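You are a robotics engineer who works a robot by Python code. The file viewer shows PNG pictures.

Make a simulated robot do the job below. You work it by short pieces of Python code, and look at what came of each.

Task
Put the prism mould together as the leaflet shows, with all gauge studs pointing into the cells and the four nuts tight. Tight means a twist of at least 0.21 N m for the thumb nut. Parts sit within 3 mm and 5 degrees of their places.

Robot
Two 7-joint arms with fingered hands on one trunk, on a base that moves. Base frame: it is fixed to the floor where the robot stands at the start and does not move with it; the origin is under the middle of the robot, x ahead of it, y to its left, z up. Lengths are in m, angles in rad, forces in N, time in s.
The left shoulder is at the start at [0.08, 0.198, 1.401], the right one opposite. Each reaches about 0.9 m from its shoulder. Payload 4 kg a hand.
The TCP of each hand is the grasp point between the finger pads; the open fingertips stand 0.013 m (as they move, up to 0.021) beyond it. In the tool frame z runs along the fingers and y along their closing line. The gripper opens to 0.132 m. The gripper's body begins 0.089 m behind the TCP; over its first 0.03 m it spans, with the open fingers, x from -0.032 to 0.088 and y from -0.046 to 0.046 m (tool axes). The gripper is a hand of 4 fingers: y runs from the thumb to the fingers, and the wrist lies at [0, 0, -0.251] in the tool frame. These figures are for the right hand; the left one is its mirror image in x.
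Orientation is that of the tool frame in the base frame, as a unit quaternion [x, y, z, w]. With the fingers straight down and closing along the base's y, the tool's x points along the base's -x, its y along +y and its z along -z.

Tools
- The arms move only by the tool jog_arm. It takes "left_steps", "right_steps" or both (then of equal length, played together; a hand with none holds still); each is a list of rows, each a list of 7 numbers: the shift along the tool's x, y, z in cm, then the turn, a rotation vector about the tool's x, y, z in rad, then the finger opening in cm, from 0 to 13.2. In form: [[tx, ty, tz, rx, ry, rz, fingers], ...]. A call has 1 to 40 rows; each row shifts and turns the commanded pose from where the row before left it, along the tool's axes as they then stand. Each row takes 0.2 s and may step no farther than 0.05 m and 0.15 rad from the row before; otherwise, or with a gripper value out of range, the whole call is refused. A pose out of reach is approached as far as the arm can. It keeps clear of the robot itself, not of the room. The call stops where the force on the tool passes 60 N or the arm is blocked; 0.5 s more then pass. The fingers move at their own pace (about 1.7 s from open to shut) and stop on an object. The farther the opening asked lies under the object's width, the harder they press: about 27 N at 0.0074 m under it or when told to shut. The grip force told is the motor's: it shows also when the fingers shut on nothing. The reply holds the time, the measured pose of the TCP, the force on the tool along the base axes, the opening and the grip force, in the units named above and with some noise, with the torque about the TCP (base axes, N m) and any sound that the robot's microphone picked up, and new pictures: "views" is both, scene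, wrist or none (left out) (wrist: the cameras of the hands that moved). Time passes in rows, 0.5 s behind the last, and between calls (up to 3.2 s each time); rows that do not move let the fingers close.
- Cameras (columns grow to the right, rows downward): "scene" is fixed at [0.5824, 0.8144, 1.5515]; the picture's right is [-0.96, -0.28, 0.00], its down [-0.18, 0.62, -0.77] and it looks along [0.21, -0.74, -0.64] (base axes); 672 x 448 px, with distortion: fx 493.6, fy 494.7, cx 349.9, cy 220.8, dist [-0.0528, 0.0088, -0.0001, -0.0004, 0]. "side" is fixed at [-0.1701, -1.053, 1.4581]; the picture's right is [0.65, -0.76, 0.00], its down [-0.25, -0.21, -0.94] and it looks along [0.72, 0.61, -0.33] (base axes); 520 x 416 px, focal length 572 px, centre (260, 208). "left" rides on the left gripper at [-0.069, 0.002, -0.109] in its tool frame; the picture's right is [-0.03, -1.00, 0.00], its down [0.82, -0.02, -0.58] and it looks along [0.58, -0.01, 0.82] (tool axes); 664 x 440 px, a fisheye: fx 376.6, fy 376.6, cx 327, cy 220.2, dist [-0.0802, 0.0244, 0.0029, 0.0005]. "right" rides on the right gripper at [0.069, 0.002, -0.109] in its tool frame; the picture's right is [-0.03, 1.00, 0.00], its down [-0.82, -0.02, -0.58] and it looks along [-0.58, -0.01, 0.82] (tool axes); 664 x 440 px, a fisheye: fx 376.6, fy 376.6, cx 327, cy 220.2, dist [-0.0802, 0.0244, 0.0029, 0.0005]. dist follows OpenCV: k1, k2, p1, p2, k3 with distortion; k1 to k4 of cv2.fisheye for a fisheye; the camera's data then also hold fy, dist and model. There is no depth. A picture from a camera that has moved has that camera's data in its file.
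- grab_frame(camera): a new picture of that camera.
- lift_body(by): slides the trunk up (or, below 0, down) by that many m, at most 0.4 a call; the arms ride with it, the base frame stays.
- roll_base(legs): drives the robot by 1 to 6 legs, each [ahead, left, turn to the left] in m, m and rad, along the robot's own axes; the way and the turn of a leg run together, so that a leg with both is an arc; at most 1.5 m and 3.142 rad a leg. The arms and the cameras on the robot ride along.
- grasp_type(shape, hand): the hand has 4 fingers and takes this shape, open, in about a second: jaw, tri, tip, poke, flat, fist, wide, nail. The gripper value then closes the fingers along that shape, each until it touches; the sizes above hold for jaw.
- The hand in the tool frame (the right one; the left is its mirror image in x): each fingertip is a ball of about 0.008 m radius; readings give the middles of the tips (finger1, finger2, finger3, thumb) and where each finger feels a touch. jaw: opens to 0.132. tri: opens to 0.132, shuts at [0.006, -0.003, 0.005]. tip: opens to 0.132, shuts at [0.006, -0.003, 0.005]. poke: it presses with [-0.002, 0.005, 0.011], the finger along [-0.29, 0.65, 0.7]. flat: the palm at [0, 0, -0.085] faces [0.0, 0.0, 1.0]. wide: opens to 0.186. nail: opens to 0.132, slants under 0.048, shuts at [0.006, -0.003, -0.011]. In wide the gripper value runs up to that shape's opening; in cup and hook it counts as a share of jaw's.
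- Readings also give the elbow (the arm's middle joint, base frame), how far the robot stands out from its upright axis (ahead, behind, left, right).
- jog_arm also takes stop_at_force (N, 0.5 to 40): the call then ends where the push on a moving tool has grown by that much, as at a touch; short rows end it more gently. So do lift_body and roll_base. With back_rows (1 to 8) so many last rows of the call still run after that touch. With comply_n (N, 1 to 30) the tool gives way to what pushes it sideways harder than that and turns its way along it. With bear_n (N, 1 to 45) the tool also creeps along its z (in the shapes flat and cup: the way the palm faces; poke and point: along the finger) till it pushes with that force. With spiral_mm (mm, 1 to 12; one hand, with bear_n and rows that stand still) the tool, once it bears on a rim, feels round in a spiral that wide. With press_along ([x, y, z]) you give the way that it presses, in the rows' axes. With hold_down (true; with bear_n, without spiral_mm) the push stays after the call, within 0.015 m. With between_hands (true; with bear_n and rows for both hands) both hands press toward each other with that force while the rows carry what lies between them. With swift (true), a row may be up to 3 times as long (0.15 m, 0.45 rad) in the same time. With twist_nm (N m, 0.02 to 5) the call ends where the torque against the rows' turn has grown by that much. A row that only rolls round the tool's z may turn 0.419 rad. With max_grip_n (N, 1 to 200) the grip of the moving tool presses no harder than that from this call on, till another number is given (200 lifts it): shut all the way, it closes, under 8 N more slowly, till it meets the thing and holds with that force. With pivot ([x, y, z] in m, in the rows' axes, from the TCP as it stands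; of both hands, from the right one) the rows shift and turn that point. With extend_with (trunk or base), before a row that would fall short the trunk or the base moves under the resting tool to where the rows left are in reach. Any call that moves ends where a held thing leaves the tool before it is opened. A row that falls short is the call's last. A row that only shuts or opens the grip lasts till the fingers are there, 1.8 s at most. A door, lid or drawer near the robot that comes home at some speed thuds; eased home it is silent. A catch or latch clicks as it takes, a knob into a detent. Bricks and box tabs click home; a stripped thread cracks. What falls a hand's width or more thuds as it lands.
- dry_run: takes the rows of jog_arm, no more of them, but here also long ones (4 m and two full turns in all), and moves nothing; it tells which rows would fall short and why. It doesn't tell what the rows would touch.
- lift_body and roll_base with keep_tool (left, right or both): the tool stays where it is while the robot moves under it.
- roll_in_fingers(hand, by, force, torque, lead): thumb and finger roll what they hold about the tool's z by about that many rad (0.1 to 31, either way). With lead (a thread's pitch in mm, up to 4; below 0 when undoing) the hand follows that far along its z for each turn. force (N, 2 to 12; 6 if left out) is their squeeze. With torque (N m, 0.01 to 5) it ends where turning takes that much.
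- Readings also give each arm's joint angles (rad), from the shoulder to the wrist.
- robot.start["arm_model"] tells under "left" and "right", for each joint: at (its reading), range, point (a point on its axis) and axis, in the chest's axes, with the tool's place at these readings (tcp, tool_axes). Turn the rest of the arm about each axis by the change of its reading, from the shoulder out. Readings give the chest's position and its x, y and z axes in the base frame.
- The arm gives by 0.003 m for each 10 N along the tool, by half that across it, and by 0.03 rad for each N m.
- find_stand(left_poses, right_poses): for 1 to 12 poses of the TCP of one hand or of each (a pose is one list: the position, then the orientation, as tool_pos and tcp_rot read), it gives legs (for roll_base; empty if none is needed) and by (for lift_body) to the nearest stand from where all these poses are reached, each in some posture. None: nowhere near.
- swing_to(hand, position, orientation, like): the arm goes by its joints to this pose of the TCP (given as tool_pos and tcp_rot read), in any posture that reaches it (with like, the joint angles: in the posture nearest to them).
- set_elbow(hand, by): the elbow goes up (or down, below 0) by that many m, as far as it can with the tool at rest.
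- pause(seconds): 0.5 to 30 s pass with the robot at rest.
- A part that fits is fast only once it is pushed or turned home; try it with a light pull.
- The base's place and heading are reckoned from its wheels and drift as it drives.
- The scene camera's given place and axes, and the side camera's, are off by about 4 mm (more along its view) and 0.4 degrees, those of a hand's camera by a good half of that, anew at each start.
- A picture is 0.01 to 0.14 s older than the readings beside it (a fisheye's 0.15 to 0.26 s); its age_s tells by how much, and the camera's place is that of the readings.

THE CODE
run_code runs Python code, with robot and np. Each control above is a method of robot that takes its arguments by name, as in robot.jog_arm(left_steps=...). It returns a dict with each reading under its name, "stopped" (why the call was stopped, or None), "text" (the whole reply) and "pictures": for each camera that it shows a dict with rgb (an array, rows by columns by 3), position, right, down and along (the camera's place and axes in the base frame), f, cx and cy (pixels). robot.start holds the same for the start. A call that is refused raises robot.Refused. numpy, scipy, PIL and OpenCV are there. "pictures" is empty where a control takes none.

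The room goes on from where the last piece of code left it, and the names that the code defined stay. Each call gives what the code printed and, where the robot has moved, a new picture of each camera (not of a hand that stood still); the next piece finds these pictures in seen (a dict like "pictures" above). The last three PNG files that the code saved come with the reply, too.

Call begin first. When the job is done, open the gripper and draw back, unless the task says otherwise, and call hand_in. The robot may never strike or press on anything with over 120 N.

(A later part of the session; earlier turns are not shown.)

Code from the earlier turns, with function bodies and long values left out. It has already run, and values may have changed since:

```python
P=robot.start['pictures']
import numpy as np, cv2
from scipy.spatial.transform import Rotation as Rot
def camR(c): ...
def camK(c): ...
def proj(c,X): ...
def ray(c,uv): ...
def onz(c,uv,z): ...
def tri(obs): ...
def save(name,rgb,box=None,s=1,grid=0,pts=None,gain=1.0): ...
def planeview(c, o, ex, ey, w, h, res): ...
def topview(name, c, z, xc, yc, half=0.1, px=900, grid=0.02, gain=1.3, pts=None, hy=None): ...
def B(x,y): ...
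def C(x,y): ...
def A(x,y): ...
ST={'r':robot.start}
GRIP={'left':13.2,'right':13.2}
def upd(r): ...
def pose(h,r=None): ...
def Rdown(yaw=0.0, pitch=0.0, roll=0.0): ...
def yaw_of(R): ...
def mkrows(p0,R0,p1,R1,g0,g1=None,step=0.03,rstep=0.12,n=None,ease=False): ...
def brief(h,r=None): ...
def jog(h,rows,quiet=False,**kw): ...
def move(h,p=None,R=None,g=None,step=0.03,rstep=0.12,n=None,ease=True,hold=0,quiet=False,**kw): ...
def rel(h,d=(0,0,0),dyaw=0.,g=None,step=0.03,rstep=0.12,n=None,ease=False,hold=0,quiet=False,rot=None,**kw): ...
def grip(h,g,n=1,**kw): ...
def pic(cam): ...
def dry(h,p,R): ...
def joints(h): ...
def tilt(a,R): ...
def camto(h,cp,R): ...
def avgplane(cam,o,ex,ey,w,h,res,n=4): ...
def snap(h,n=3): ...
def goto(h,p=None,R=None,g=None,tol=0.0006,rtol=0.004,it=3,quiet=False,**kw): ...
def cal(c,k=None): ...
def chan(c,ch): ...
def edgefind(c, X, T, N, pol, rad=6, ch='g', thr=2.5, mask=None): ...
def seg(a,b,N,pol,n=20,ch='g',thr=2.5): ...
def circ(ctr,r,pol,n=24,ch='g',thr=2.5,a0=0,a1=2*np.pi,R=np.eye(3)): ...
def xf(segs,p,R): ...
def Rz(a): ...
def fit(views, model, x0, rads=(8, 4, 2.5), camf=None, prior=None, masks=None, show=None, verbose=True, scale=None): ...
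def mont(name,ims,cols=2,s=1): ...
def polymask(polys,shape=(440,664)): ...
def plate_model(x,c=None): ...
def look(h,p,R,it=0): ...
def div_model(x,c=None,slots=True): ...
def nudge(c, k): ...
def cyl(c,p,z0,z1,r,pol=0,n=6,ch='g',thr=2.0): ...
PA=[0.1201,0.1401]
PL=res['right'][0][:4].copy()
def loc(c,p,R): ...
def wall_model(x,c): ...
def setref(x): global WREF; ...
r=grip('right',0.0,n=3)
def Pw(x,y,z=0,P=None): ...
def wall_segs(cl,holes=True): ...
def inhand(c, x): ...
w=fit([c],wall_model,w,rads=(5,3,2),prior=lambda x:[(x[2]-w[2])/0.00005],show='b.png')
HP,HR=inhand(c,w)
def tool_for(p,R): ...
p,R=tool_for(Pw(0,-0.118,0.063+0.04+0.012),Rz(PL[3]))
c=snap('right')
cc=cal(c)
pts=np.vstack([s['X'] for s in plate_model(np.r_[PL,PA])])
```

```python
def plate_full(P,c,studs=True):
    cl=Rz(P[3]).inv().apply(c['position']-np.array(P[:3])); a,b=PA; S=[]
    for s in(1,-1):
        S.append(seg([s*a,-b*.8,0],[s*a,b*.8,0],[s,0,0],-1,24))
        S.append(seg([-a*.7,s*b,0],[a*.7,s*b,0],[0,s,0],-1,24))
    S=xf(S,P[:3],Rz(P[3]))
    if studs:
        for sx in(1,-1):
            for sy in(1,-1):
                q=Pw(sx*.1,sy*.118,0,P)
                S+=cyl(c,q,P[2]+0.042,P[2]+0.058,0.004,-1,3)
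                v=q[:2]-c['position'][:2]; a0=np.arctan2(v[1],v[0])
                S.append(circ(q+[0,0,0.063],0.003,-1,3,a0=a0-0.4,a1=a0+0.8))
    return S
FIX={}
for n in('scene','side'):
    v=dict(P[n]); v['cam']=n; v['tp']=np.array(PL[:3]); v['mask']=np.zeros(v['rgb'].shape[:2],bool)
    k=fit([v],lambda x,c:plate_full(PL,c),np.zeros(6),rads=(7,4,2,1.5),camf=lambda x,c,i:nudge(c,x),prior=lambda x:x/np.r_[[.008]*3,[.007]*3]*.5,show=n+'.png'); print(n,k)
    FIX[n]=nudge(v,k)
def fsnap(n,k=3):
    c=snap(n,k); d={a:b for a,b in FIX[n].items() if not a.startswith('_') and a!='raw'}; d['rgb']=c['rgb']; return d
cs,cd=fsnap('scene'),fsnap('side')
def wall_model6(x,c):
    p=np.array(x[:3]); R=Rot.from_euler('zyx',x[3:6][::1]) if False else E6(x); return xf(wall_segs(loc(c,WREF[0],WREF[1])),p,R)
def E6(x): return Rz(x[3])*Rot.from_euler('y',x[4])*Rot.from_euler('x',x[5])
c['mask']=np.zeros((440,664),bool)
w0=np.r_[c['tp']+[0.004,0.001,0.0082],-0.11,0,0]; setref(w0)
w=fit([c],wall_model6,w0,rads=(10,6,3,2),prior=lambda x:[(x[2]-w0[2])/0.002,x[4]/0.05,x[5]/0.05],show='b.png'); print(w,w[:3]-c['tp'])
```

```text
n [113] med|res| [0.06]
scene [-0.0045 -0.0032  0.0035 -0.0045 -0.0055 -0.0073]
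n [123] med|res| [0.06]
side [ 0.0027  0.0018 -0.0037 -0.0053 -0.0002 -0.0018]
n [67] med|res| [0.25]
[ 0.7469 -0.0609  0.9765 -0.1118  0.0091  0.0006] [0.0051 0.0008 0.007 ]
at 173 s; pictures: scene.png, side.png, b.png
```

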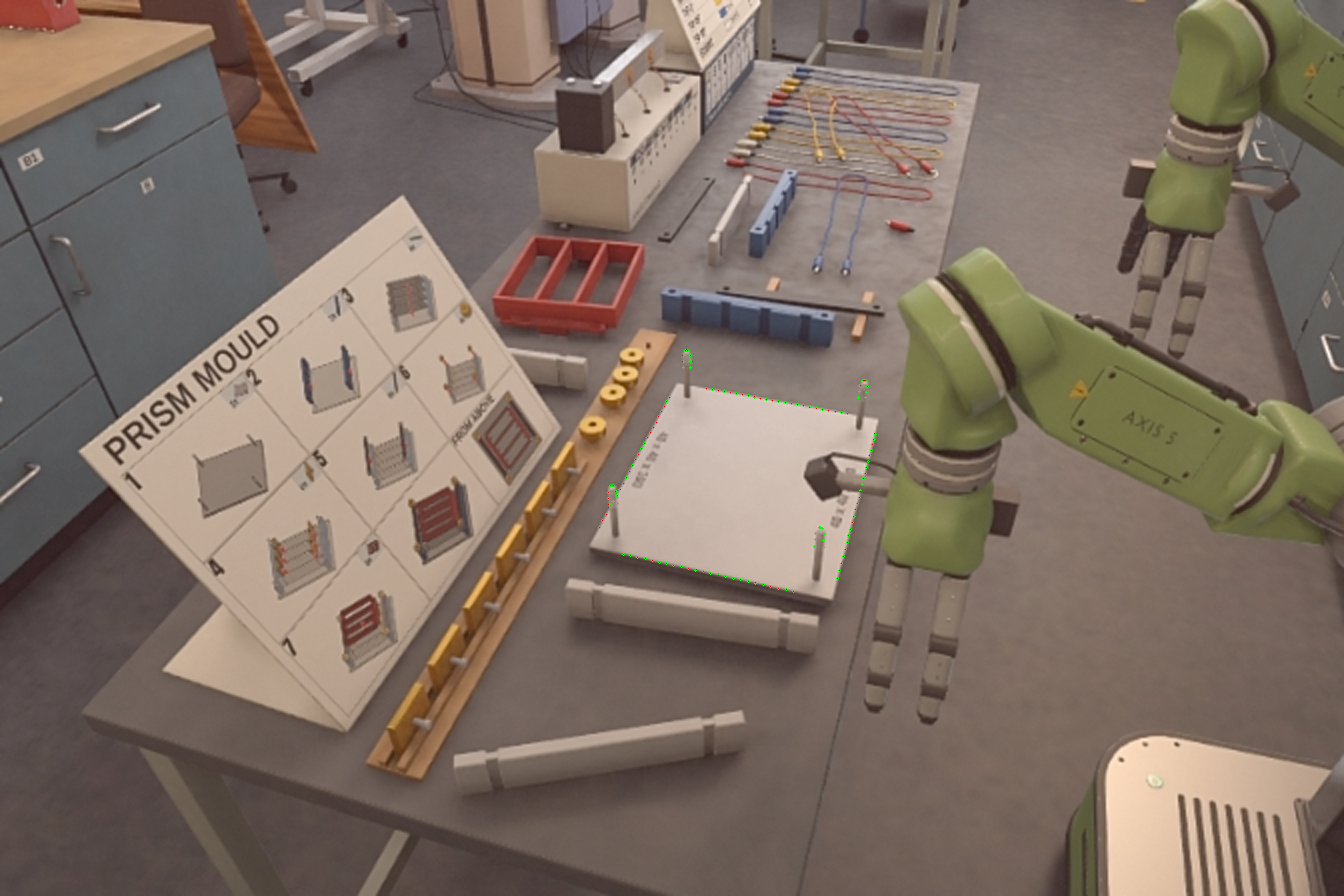

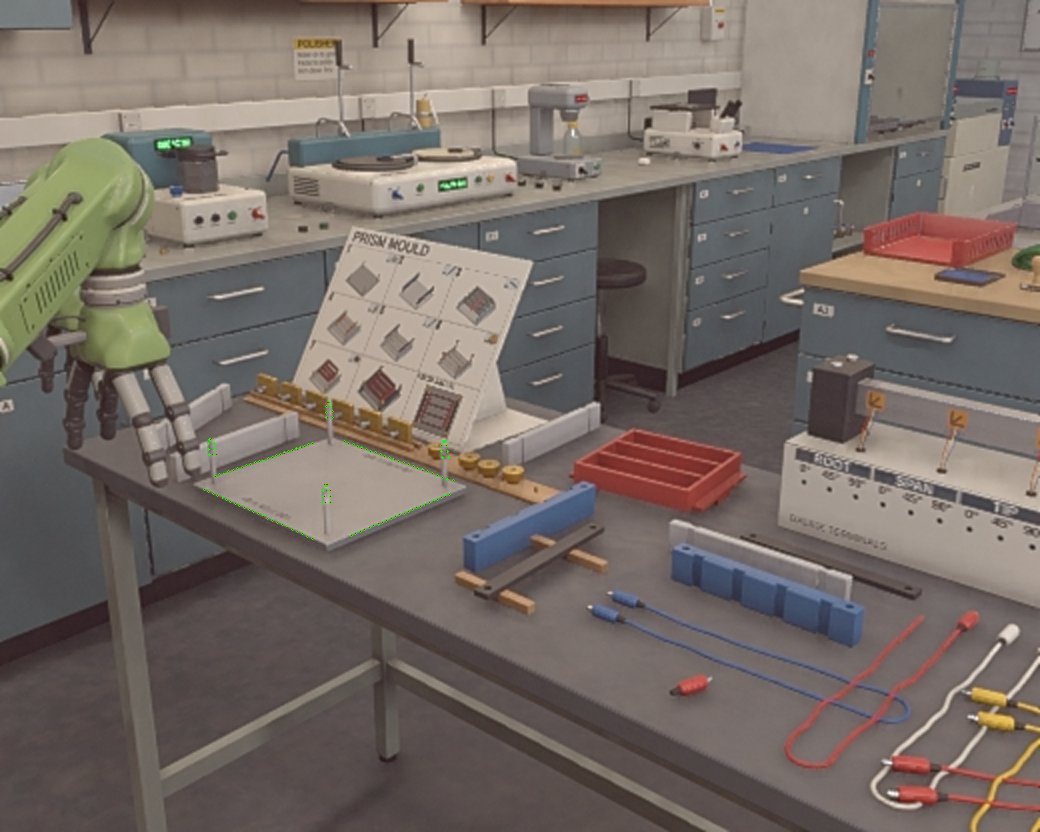

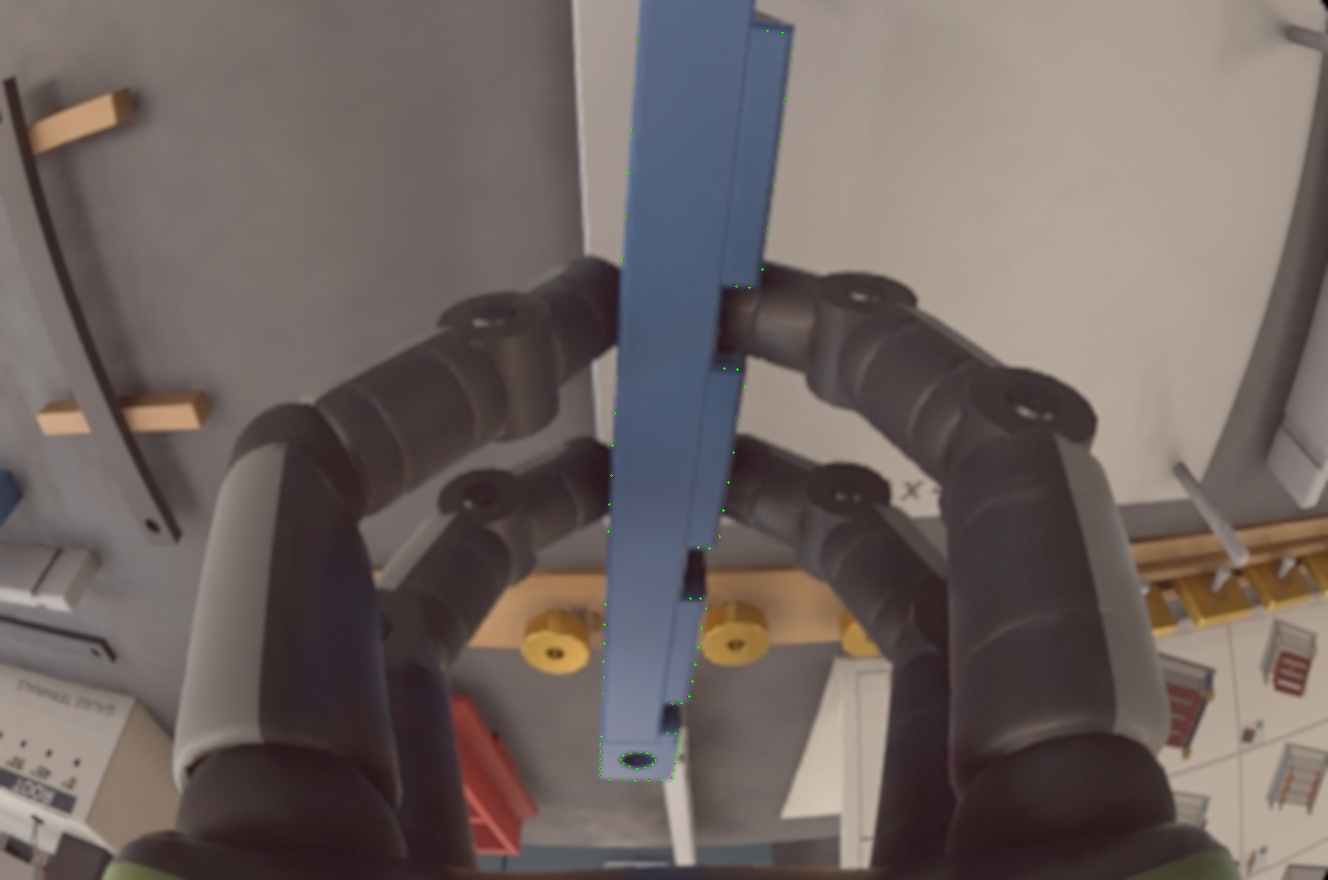

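```python
src7=r'''
def E6(x): return Rz(x[3])*Rot.from_euler('y',x[4])*Rot.from_euler('x',x[5])
def toE6(p,R): return np.r_[p,R.as_euler('ZYX')]
def box_sil(cl,lo,hi,ch,pol,thr=3,n=(14,3,5),skipx=None):
    # silhouette edges of a box seen from cl
    lo=np.array(lo,float);hi=np.array(hi,float);S=[]
    for ax in range(3):
        b,d=[i for i in range(3) if i!=ax]
        for sb in(0,1):
            for sd in(0,1):
                vb=cl[b]>hi[b] if sb else cl[b]<lo[b]; vd=cl[d]>hi[d] if sd else cl[d]<lo[d]
                if vb==vd: continue
                p=lo.copy(); p[b]=hi[b] if sb else lo[b]; p[d]=hi[d] if sd else lo[d]; q=p.copy()
                m=min(0.003,(hi[ax]-lo[ax])*.25); p[ax]+=m; q[ax]=hi[ax]-m
                N=np.zeros(3); N[b]=1 if sb else -1; N[d]=1 if sd else -1
                s=seg(p,q,N,pol,n[ax],ch,thr)
                if skipx is not None and ax==0:
                    k=~skipx(s['X']); s=dict(s,X=s['X'][k],T=s['T'][k],N=s['N'][k])
                S.append(s)
    return S
def wall_any(x,c):
    cl=loc(c,WREF[0],WREF[1])
    if c['cam'] in('left','right'): S=wall_segs(cl)
    else: S=box_sil(cl,[-.112,-.01,-.04],[.112,.01,0],'b',-1,n=(40,4,8),skipx=lambda X:(np.abs(X[:,0])<0.045)&(X[:,2]>-0.01)|((X[:,1]>0)&(np.abs(np.abs(np.abs(X[:,0])-.052)-.026)<.009)))
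    return xf(S,x[:3],E6(x))
def held(h):
    p,R=pose(h); return p+R.apply(HP),R*HR
def sethold(c,x):
    global HP,HR
    HP=c['tR'].inv().apply(np.array(x[:3])-c['tp']); HR=c['tR'].inv()*(E6(x) if len(x)>4 else Rz(x[3]))
def tool_for(p,R):
    Rt=R*HR.inv(); return np.array(p)-Rt.apply(HP),Rt
def inplate(x,P=None):
    P=PL if P is None else P
    return np.r_[Rz(P[3]).inv().apply(np.array(x[:3])-P[:3]),np.array(x[3:])-np.r_[P[3],np.zeros(len(x)-4)]]
'''
open('util7.py','w').write(src7); exec(src7)
sethold(c,w)
p,R=tool_for(Pw(0,-0.118,0.063+0.04+0.008),Rz(PL[3]))
goto('right',p,R); upd(robot.pause(seconds=0.5))
c=snap('right'); cs,cd=fsnap('scene'),fsnap('side')
c['mask']=np.zeros((440,664),bool)
w0=toE6(*held('right')); setref(w0); print(inplate(w0))
pr=lambda x:[(x[2]-w0[2])/0.002,x[4]/0.05,x[5]/0.05]
w=fit([c],wall_any,w0,rads=(6,3,2),prior=pr,show='a.png'); print('wrist',inplate(w))
w2=fit([cs,cd],wall_any,w0,rads=(4,2,1.5),camf=lambda x,c,i:c,prior=pr,show='b.png'); print('fixed',inplate(w2))
HOLDMASK=polymask([[(85,215),(230,140),(285,125),(375,122),(470,135),(555,195),(595,440),(80,440)]])
c['mask']=HOLDMASK&~polymask([[(448,225),(470,245),(470,275),(448,275)]])
Pn=fit([c],lambda x,c:plate_full(x,c),PL,rads=(5,3,2),prior=lambda x:(x-PL)/[.002,.002,.001,.004]*.3,show='c.png'); print(Pn,PL,'rel',inplate(w,Pn))
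```

```text
right t 173.6 pos [ 0.7386 -0.0633  0.9664] yaw 4.6 z [ 0.012  0.006 -1.   ] F [0.2, -0.3, -4.1] T [0.0, 0.0, 0.02] gap 0.017 grip 27.3 stop None
    right_touch: [[0.017, 0.0092, 0.0042], [-0.0183, 0.0091, 0.004], [-0.0189, -0.0115, 0.0045], [0.0181, -0.0078, 0.0027]]
    right joints allow a turn about the tool's z of: [2.443, -4.189]
[-0.0002 -0.1177  0.1113  0.001   0.0026 -0.0013]
n [70] med|res| [0.23]
wrist [-0.0006 -0.1171  0.1117  0.0033  0.0031 -0.0033]
n [74, 77] med|res| [0.12, 0.19]
fixed [-0.0007 -0.115   0.1129 -0.0002  0.0154 -0.1113]
n [49] med|res| [0.1]
[ 0.7456  0.0557  0.8634 -0.0164] [ 0.7463  0.0557  0.8623 -0.0208] rel [-0.0005 -0.1172  0.1105 -0.0011  0.0031 -0.0033]
at 174 s; pictures: scene, right, side, a.png, c.png
```

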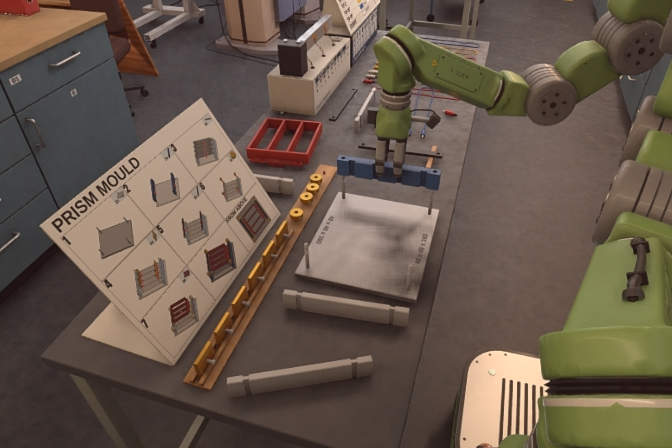

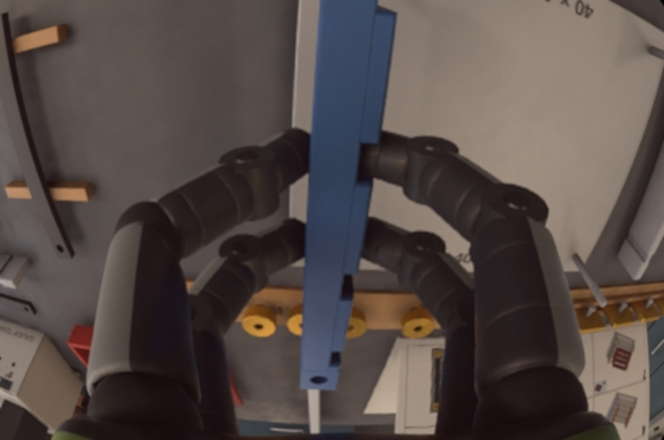

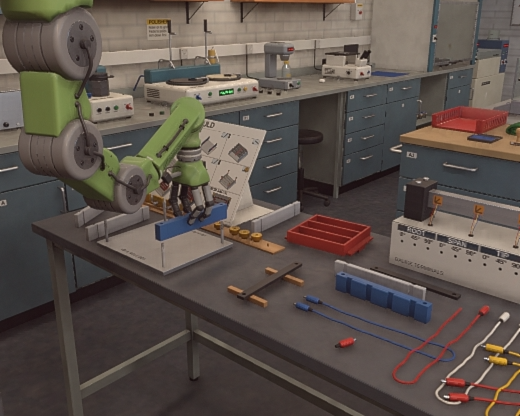

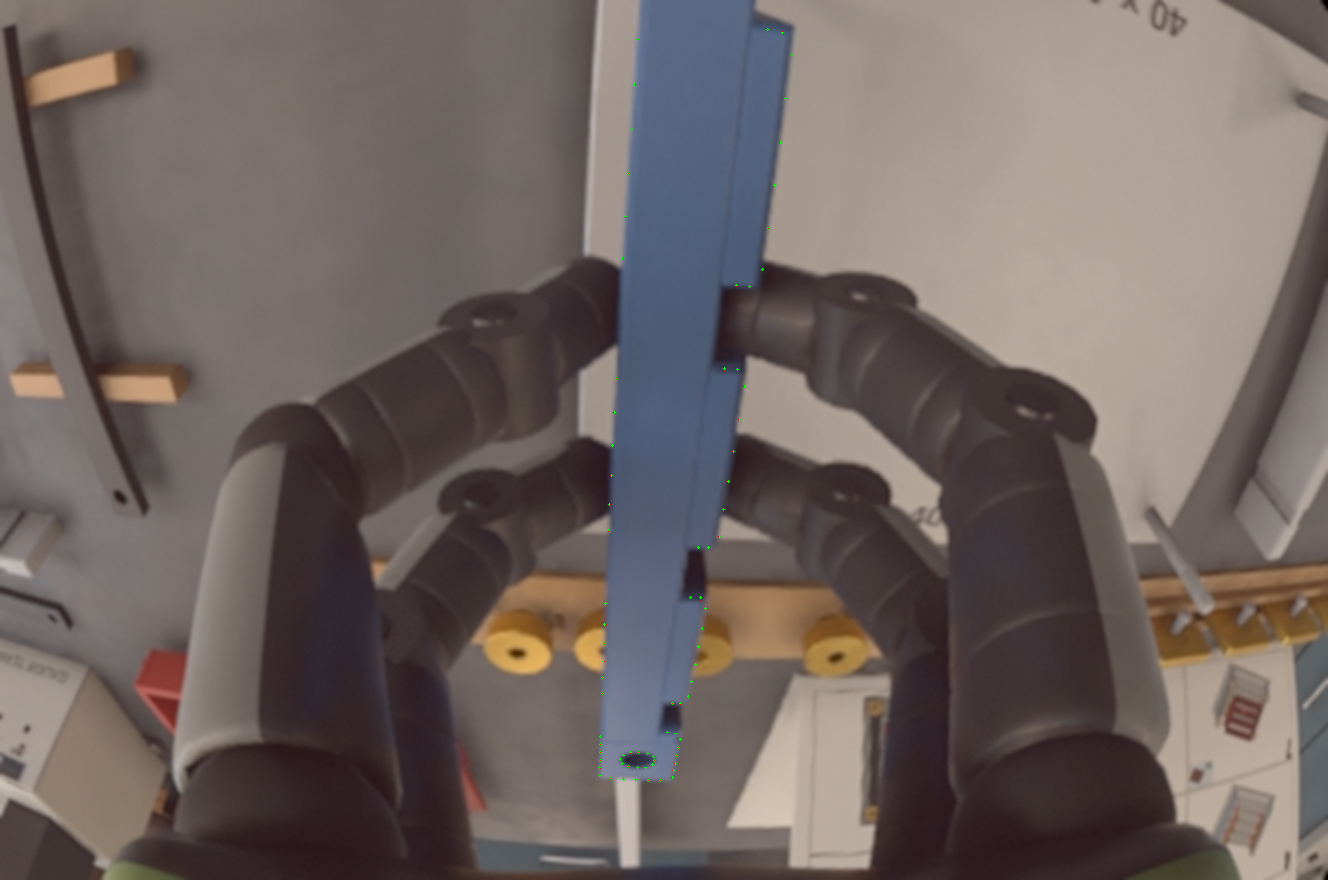

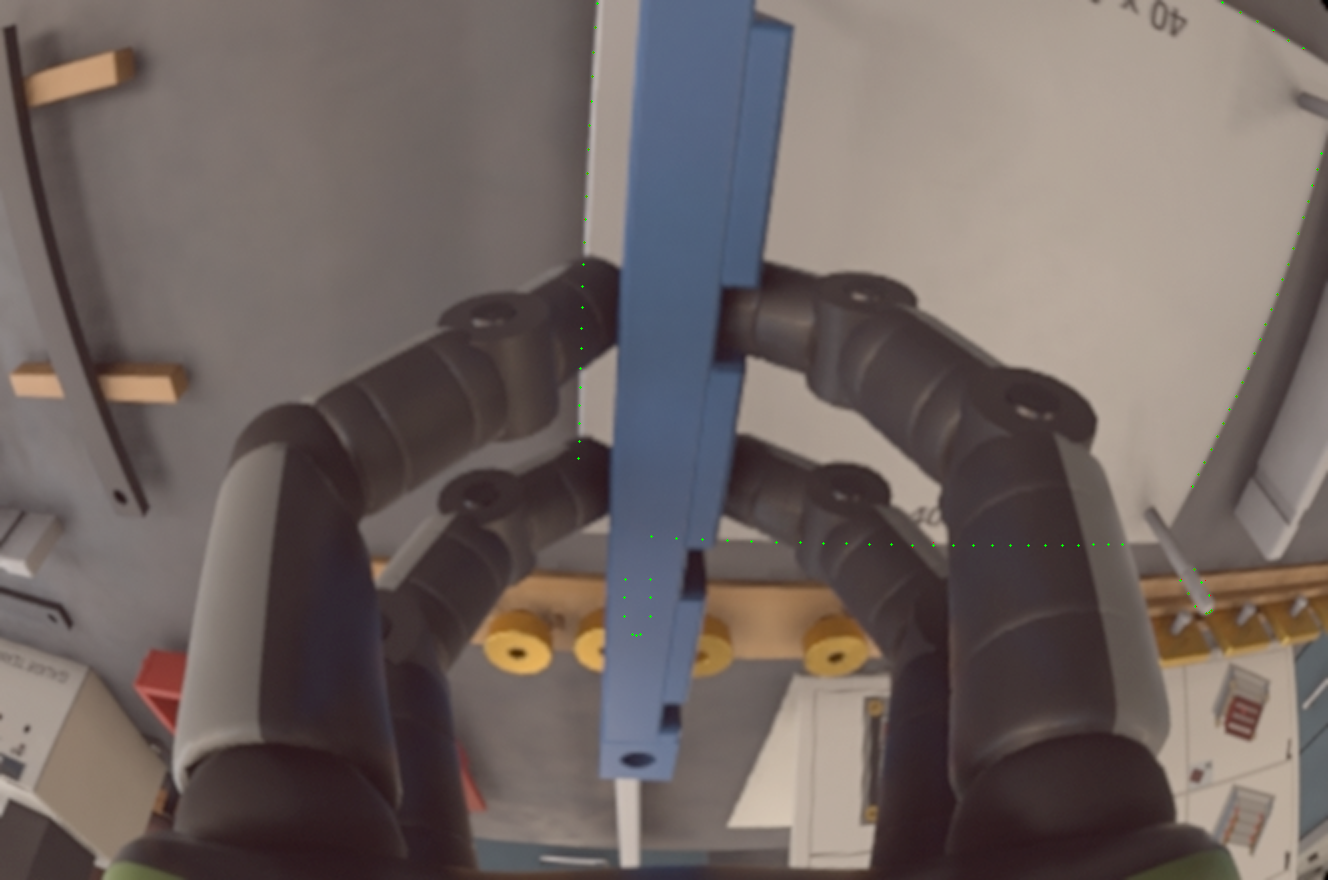

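```python
src8=r'''
def force(h):
    r=ST['r']; return np.array(r.get(h+'_mean force',r[h+'_ft_force']),float)
def lower(h,p,R,zend,dz=0.003,fmax=5,F0=None,give=0.00012,zlim=None,nmax=60,verbose=True):
    p=np.array(p,float)
    if F0 is None: upd(robot.pause(seconds=1.0)); F0=force(h)
    zlim=zlim or fmax+1
    for i in range(nmax):
        p0,R0=pose(h)
        if p0[2]<zend+0.0003: return 'end',p,F0
        t=np.r_[p0[:2]+0.7*(p[:2]-p0[:2]),max(p0[2]-dz,zend-0.0002)]
        Rt=R0*Rot.from_rotvec(0.6*(R0.inv()*R).as_rotvec())
        rows=mkrows(p0,R0,t,Rt,GRIP[h],step=0.0016)+[[0]*6+[GRIP[h]]]*3
        r=upd(robot.jog_arm(**{h+'_steps':rows},stop_at_force=fmax))
        F=force(h)-F0; p1,R1=pose(h)
        if verbose: print('  z %.4f exy'%p1[2],np.round((p1-p)[:2]*1000,1),'erot',np.round((R1*R.inv()).as_rotvec(),3),'F',np.round(F,1),'T',r[h+'_wrist_torque'],r['stopped'] or '')
        if r['stopped']: return 'stop',p,F0
        if F[2]>zlim: return 'force',p,F0
        if np.linalg.norm(F[:2])>1.2: p[:2]+=np.clip(F[:2]*give,-0.0006,0.0006)
    return 'n',p,F0
'''
open('util8.py','w').write(src8); exec(src8)
sethold(c,w)
p,R=tool_for(Pw(0,-0.118,0.04,Pn),Rz(Pn[3])); print(p)
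st,pp,F0=lower('right',p,R,p[2]+0.045,dz=0.003,fmax=4); print(st)
```

```text
[ 0.7391 -0.0641  0.8959]
  z 0.9621 exy [0.5 0.5] erot [-0.001  0.003 -0.001] F [-0.2 -0.2 -0.2] T [0.0, 0.03, 0.0] 
  z 0.9595 exy [-0.1  0.2] erot [-0.001 -0.001 -0.001] F [ 0.1 -0.1 -0.1] T [0.0, 0.01, 0.0] 
  z 0.9554 exy [-0.1  0. ] erot [-0.001 -0.001 -0.001] F [ 0.1 -0.4 -0.1] T [0.0, 0.03, 0.01] 
  z 0.9533 exy [0.7 1. ] erot [-0.001 -0.001 -0.003] F [0.3 0.2 0.1] T [0.04, 0.05, -0.04] 
  z 0.9532 exy [-0.9  0.8] erot [ 0.001 -0.001 -0.005] F [0.9 1.4 0.5] T [0.06, 0.01, -0.11] 
  z 0.9470 exy [-0.5 -0.2] erot [0.003 0.003 0.001] F [-0.7  2.7  0.4] T [0.08, 0.08, -0.12] 
  z 0.9444 exy [ 0.6 -0.3] erot [0.001 0.001 0.001] F [0.3 1.7 0.1] T [0.05, 0.04, -0.12] 
  z 0.9409 exy [-0.1  0.1] erot [0.003 0.003 0.001] F [-0.4  2.2  0.8] T [0.02, 0.05, -0.18] 
end
at 185 s; pictures: scene, right, side
```

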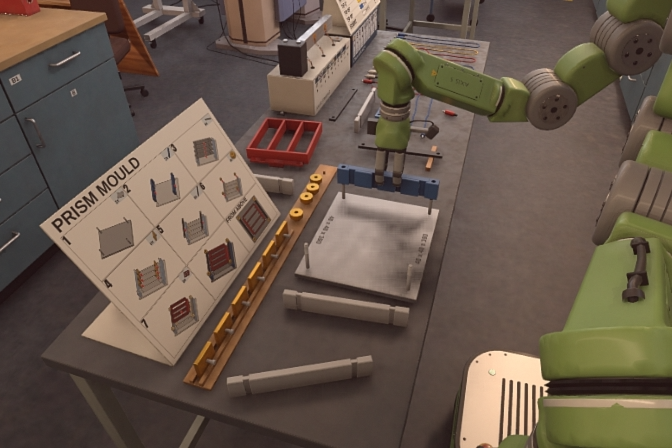

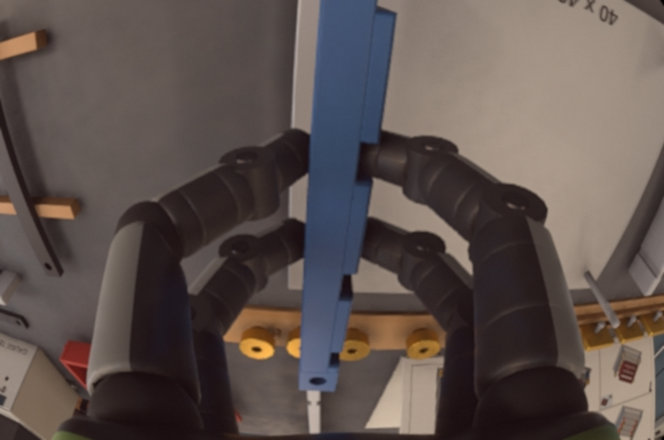

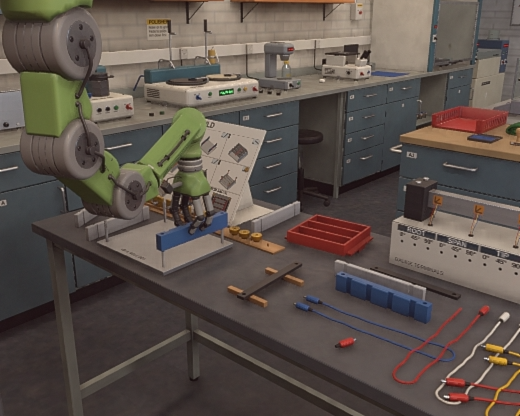

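```python
R=Rz(-0.005)*R
st,pp,F0=lower('right',pp,R,p[2]-0.005,dz=0.005,fmax=7,F0=F0); print(st)
```

```text
z 0.9368 exy [-0.7 -1.8] erot [-0.005 -0.003  0.002] F [0.4 1.6 0.3] T [0.02, 0.09, -0.12] 
  z 0.9309 exy [ 0.5 -0.1] erot [-0.005 -0.005  0.004] F [ 0.2  0.3 -0.2] T [0.02, 0.03, -0.06] 
  z 0.9265 exy [-0.2 -0.3] erot [ 0.003 -0.001  0.004] F [-0.1  0.6 -0. ] T [0.01, 0.05, -0.06] 
  z 0.9202 exy [-0.  -0.2] erot [ 0.001  0.001 -0.002] F [-0.  -0.1  0. ] T [0.02, 0.03, -0.05] 
  z 0.9158 exy [ 0.9 -0. ] erot [-0.001  0.001 -0.002] F [-0.  -0.9 -0.4] T [-0.03, 0.01, -0.11] 
  z 0.9112 exy [ 0.2 -0. ] erot [ 0.001  0.001 -0.002] F [-0.   0.8  0.1] T [-0.02, 0.04, -0.12] 
  z 0.9057 exy [0.7 0.5] erot [ 0.001  0.001 -0.002] F [-0.2  0.6 -0.1] T [0.01, 0.02, -0.08] 
  z 0.9025 exy [-1.  -0.5] erot [-0.001 -0.003 -0.   ] F [0.6 1.5 0.8] T [0.0, 0.05, -0.18] 
  z 0.8972 exy [-0.4 -1.8] erot [-0.001 -0.003 -0.   ] F [0.1 0.6 0.3] T [-0.05, 0.06, -0.17] 
  z 0.8950 exy [ 0.  -0.8] erot [-0.001 -0.003 -0.   ] F [ 1.  -2.6  1.4] T [-0.02, 0.08, -0.14] stopped in row 4 (right hand): the force on the tool changed by as much as was asked; the commanded pose now lies on the row's line, as far along as the tool got
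stop
at 200 s; pictures: scene, right, side
```

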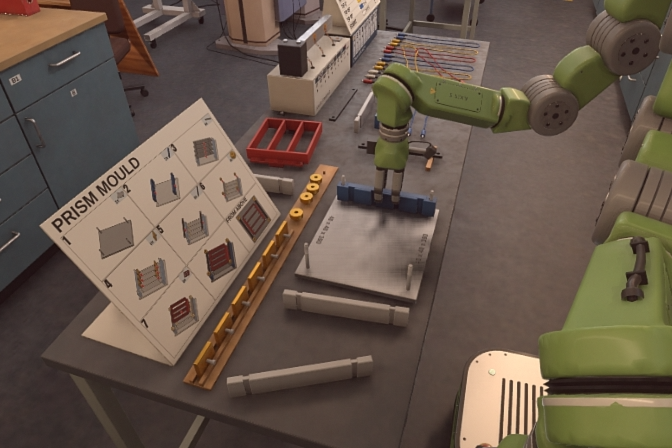

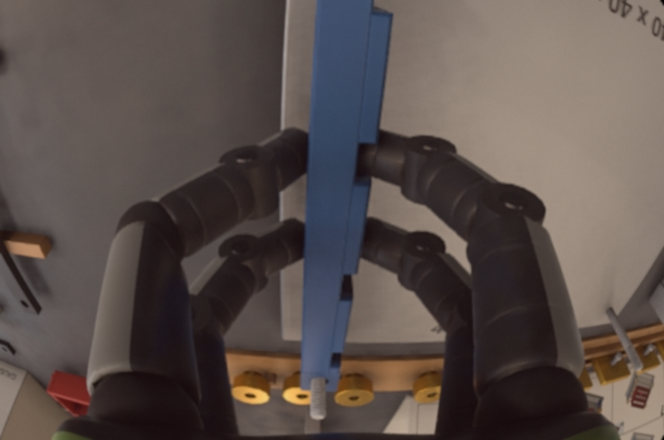

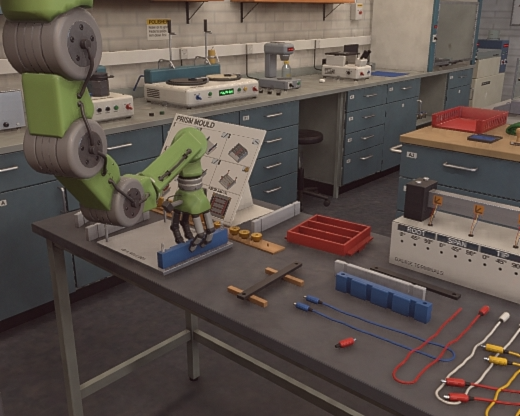

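```python
rel('right',[0,0,-0.0007],quiet=True)
grip('right',4.0,quiet=True); grip('right',4.0,n=2,quiet=True)
rel('right',[0,0,0.10],ease=True,step=0.02)
grip('right',13.2,quiet=True)
dry('right',[0.845,-0.53,0.883],Rdown(-np.pi/2))
dry('right',[0.915,-0.48,0.883],Rdown(-np.pi/2))
dry('right',[0.84,-0.46,0.99],Rdown(-np.pi/2))
```

```text
right t 205.0 pos [ 0.7384 -0.0621  0.9937] yaw 4.4 z [ 0.018  0.009 -1.   ] F [-0.2, -0.2, 1.1] T [-0.01, 0.02, 0.0] gap 0.0401 grip 0.1 stop None
    right joints allow a turn about the tool's z of: [2.443, -4.014]
right hand would fall short: row 6 (row 6: the arm is stretched; short by 0.029 m and 0.087 rad; the last pose is in reach with the trunk moved by -0.1 m; with extend_with the robot looks for a place from which the rows are in reach)
right fingertips at the last pose, as now bent (base frame): [[0.921, -0.512, 0.876], [0.922, -0.548, 0.876], [0.774, -0.549, 0.877], [0.773, -0.512, 0.878]]
right hand would fall short: row 6 (row 6: the arm is stretched; short by 0.072 m and 0.244 rad; the last pose is in reach with the trunk moved by -0.25 m; with extend_with the robot looks for a place from which the rows are in reach)
right fingertips at the last pose, as now bent (base frame): [[0.991, -0.462, 0.876], [0.991, -0.498, 0.876], [0.843, -0.498, 0.878], [0.843, -0.461, 0.878]]
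every row is in reach
right fingertips at the last pose, as now bent (base frame): [[0.916, -0.442, 0.983], [0.917, -0.478, 0.983], [0.769, -0.479, 0.985], [0.768, -0.442, 0.985]]
at 207 s; pictures: scene, right, side
```

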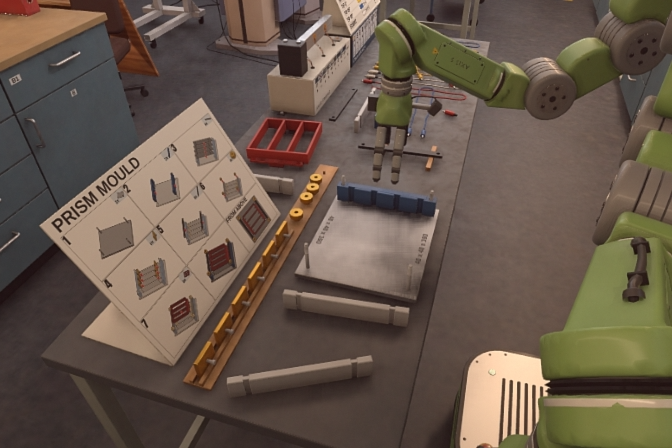

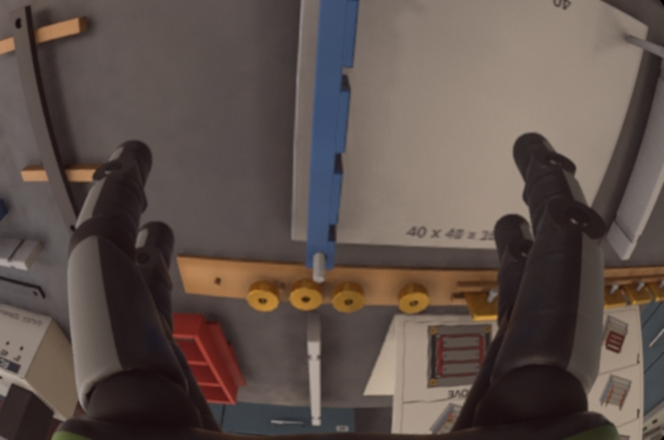

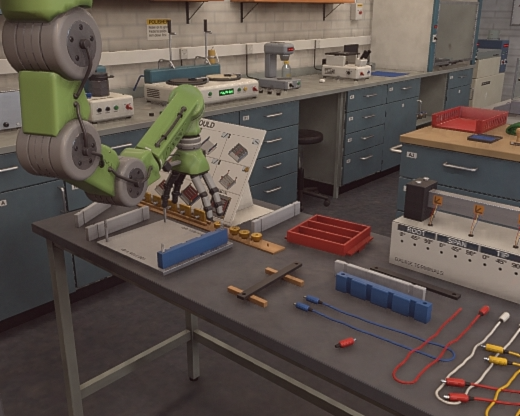

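```python
def roll(dx,dy,dth=0,**kw):
    r=upd(robot.roll_base(legs=[[dx,dy,dth]],**kw)); print('base',r['robot x, y, heading'],r['stopped']); return r
def roll_to(x,y,th=0.0,**kw):
    b=ST['r']['robot x, y, heading']; d=Rz(-b[2]).apply([x-b[0],y-b[1],0])
    return roll(float(d[0]),float(d[1]),float(th-b[2]) if abs(th-b[2])>0.01 else 0.,**kw)
goto('right',[0.72,-0.22,1.03],Rdown(-0.5),it=0,quiet=True)
roll_to(0.33,-0.17)
V4=[look('right',[0.85,-0.46,1.0],Rdown(-np.pi/2)),look('right',[0.91,-0.46,1.0],Rdown(-np.pi/2)),look('right',[0.86,-0.51,1.0],Rdown(0))]
ims=[topview(None,cal(c),0.8905,0.9,-0.51,half=0.11,hy=0.16,px=900,grid=0.02) for c in V4]
mont('a.png',ims,2)
```

```text
base [0.3333, -0.1714, 0.005] None
at 221 s; pictures: scene, right, left, side, a.png
```

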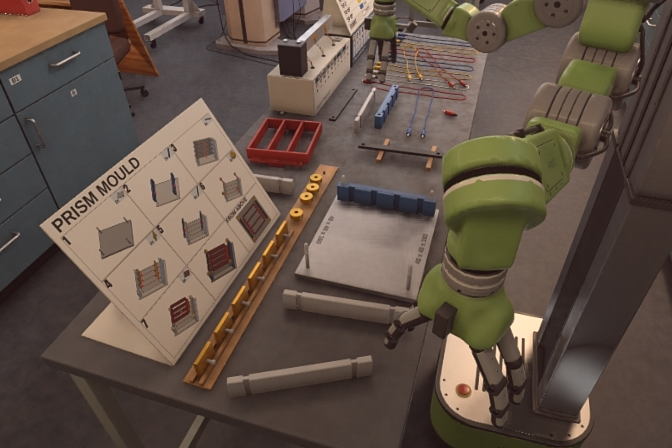

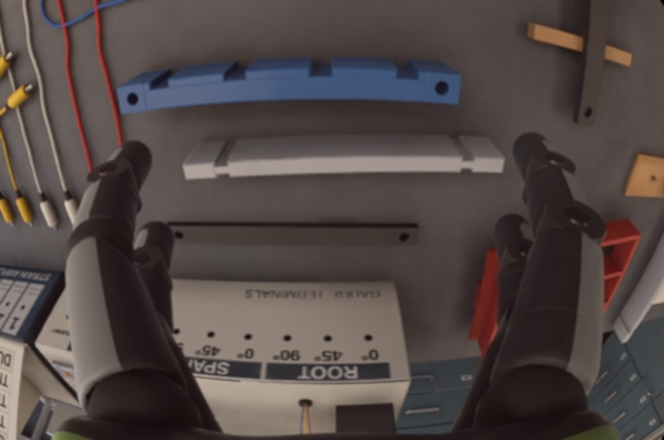

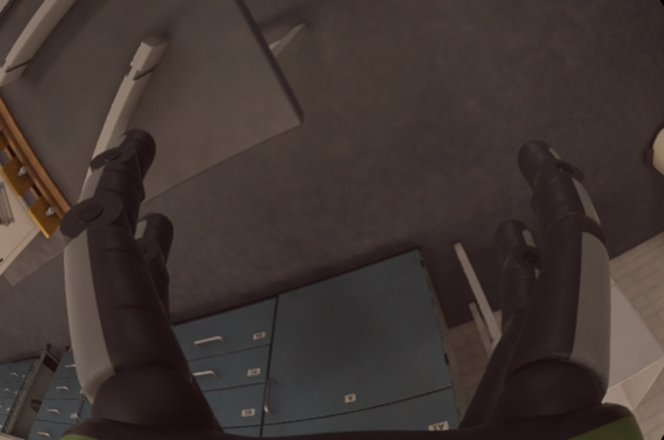

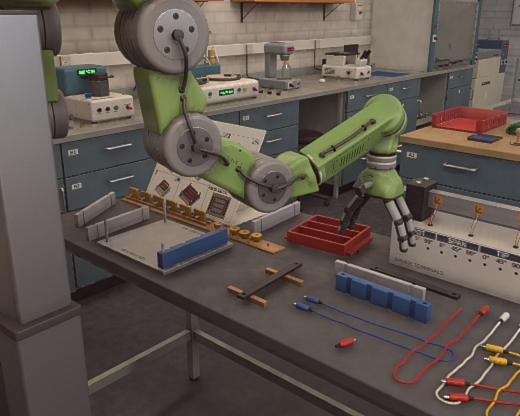

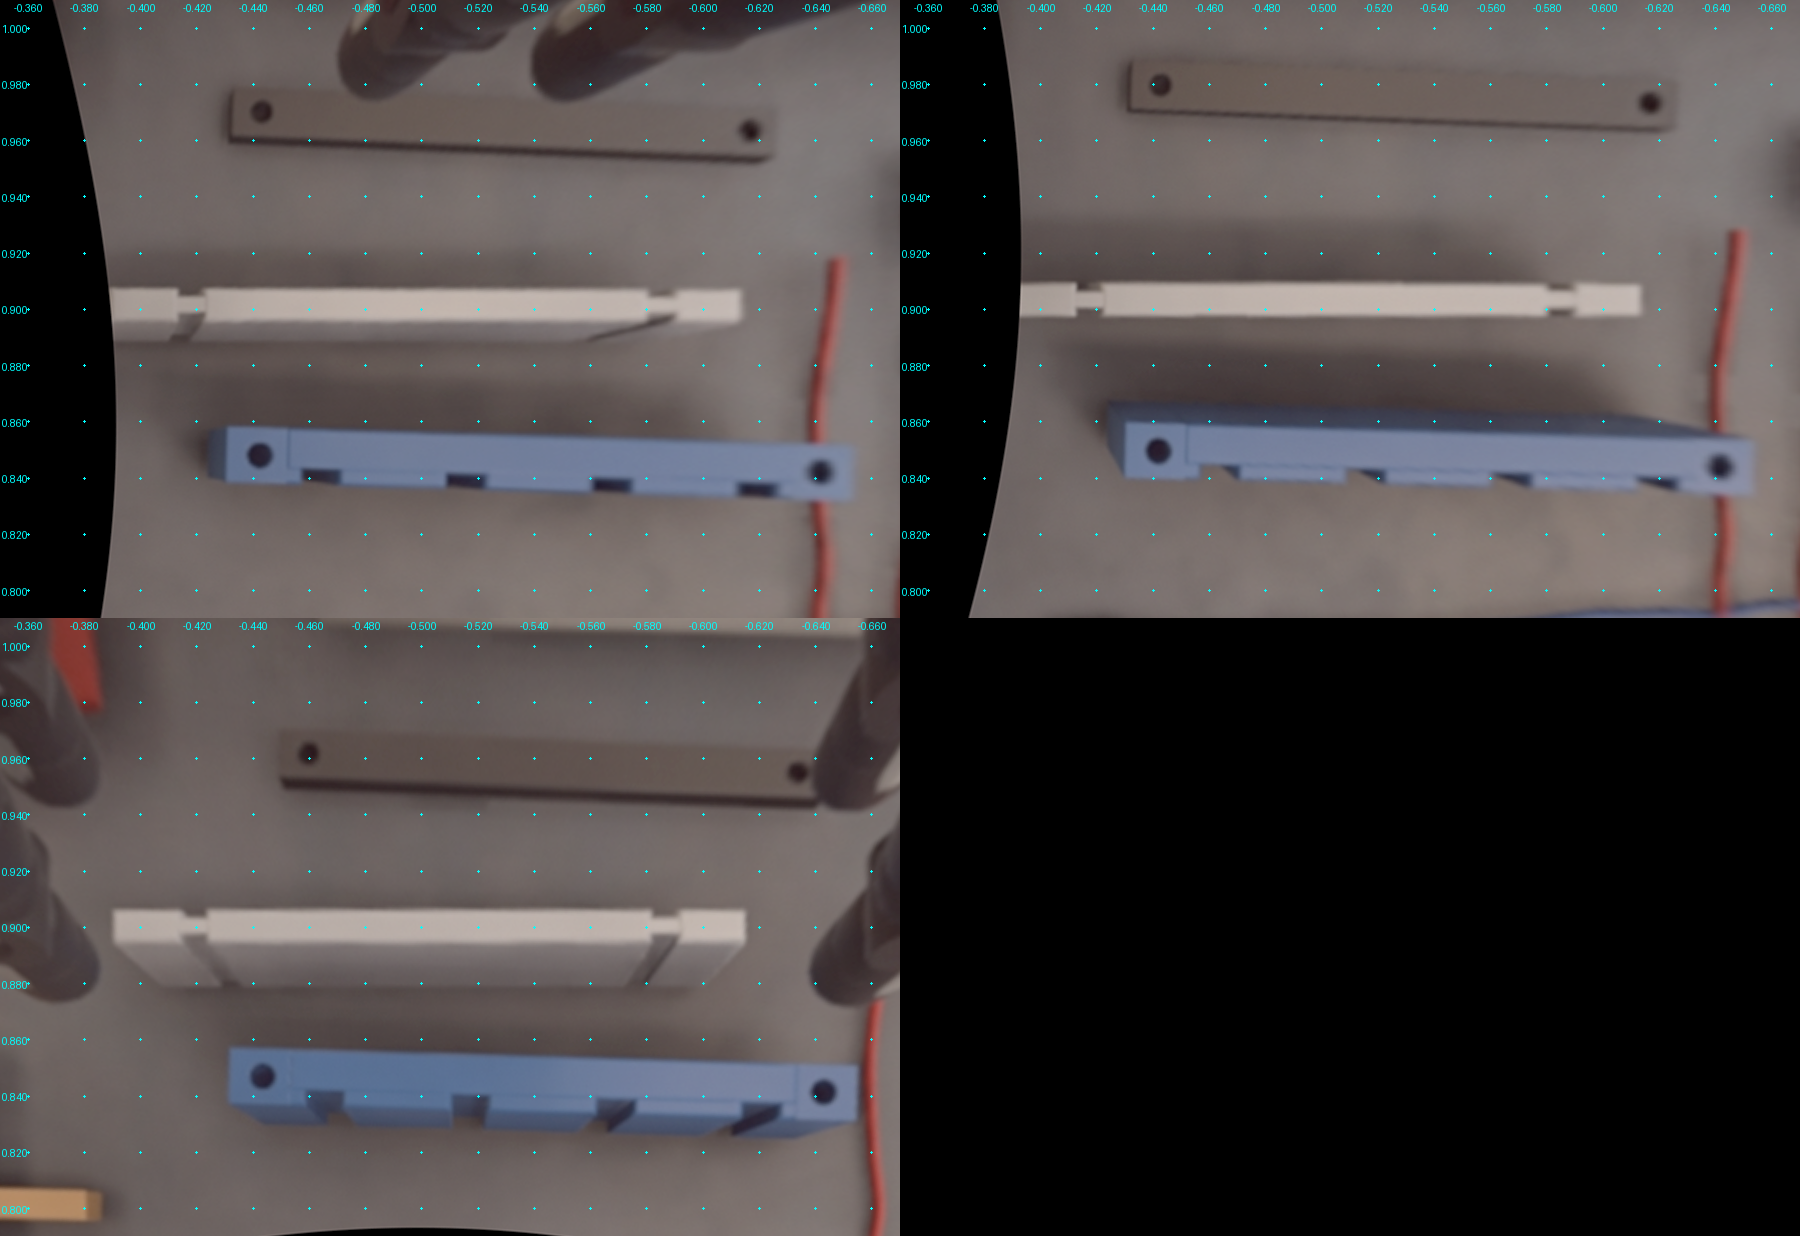

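```python
W2=[0.8455,-0.5425,0.8905,1.541]; setref(W2)
W2=fit(V4[:2],wall_model,W2,rads=(5,3,2),prior=lambda x:[(x[2]-0.8905)/0.00005]); print(W2)
tg=np.array(W2[:3])+Rz(W2[3]).apply([0.022,0,0])
grip('right',3.2,quiet=True)
goto('right',[tg[0],tg[1],0.96],Rdown(W2[3]-np.pi),quiet=True,it=0)
goto('right',[tg[0],tg[1],0.912],Rdown(W2[3]-np.pi))
c=snap('right'); c['mask']=np.zeros((440,664),bool)
W2=fit([c],wall_model,W2,rads=(6,3,2),prior=lambda x:[(x[2]-0.8905)/0.0003],show='a.png'); print(W2)
```

```text
n [102, 119] med|res| [0.78, 0.33]
[ 0.8462 -0.5427  0.8891  1.543 ]
right t 230.8 pos [ 0.8462 -0.5208  0.9126] yaw -91.9 z [ 0.003  0.003 -1.   ] F [-0.3, 0.1, -0.5] T [-0.01, 0.04, -0.03] gap 0.0312 grip 0.1 stop None
    right joints allow a turn about the tool's z of: [1.047, -5.061]
n [67] med|res| [0.34]
[ 0.8467 -0.5421  0.8892  1.5362]
at 231 s; pictures: scene, right, side, a.png
```

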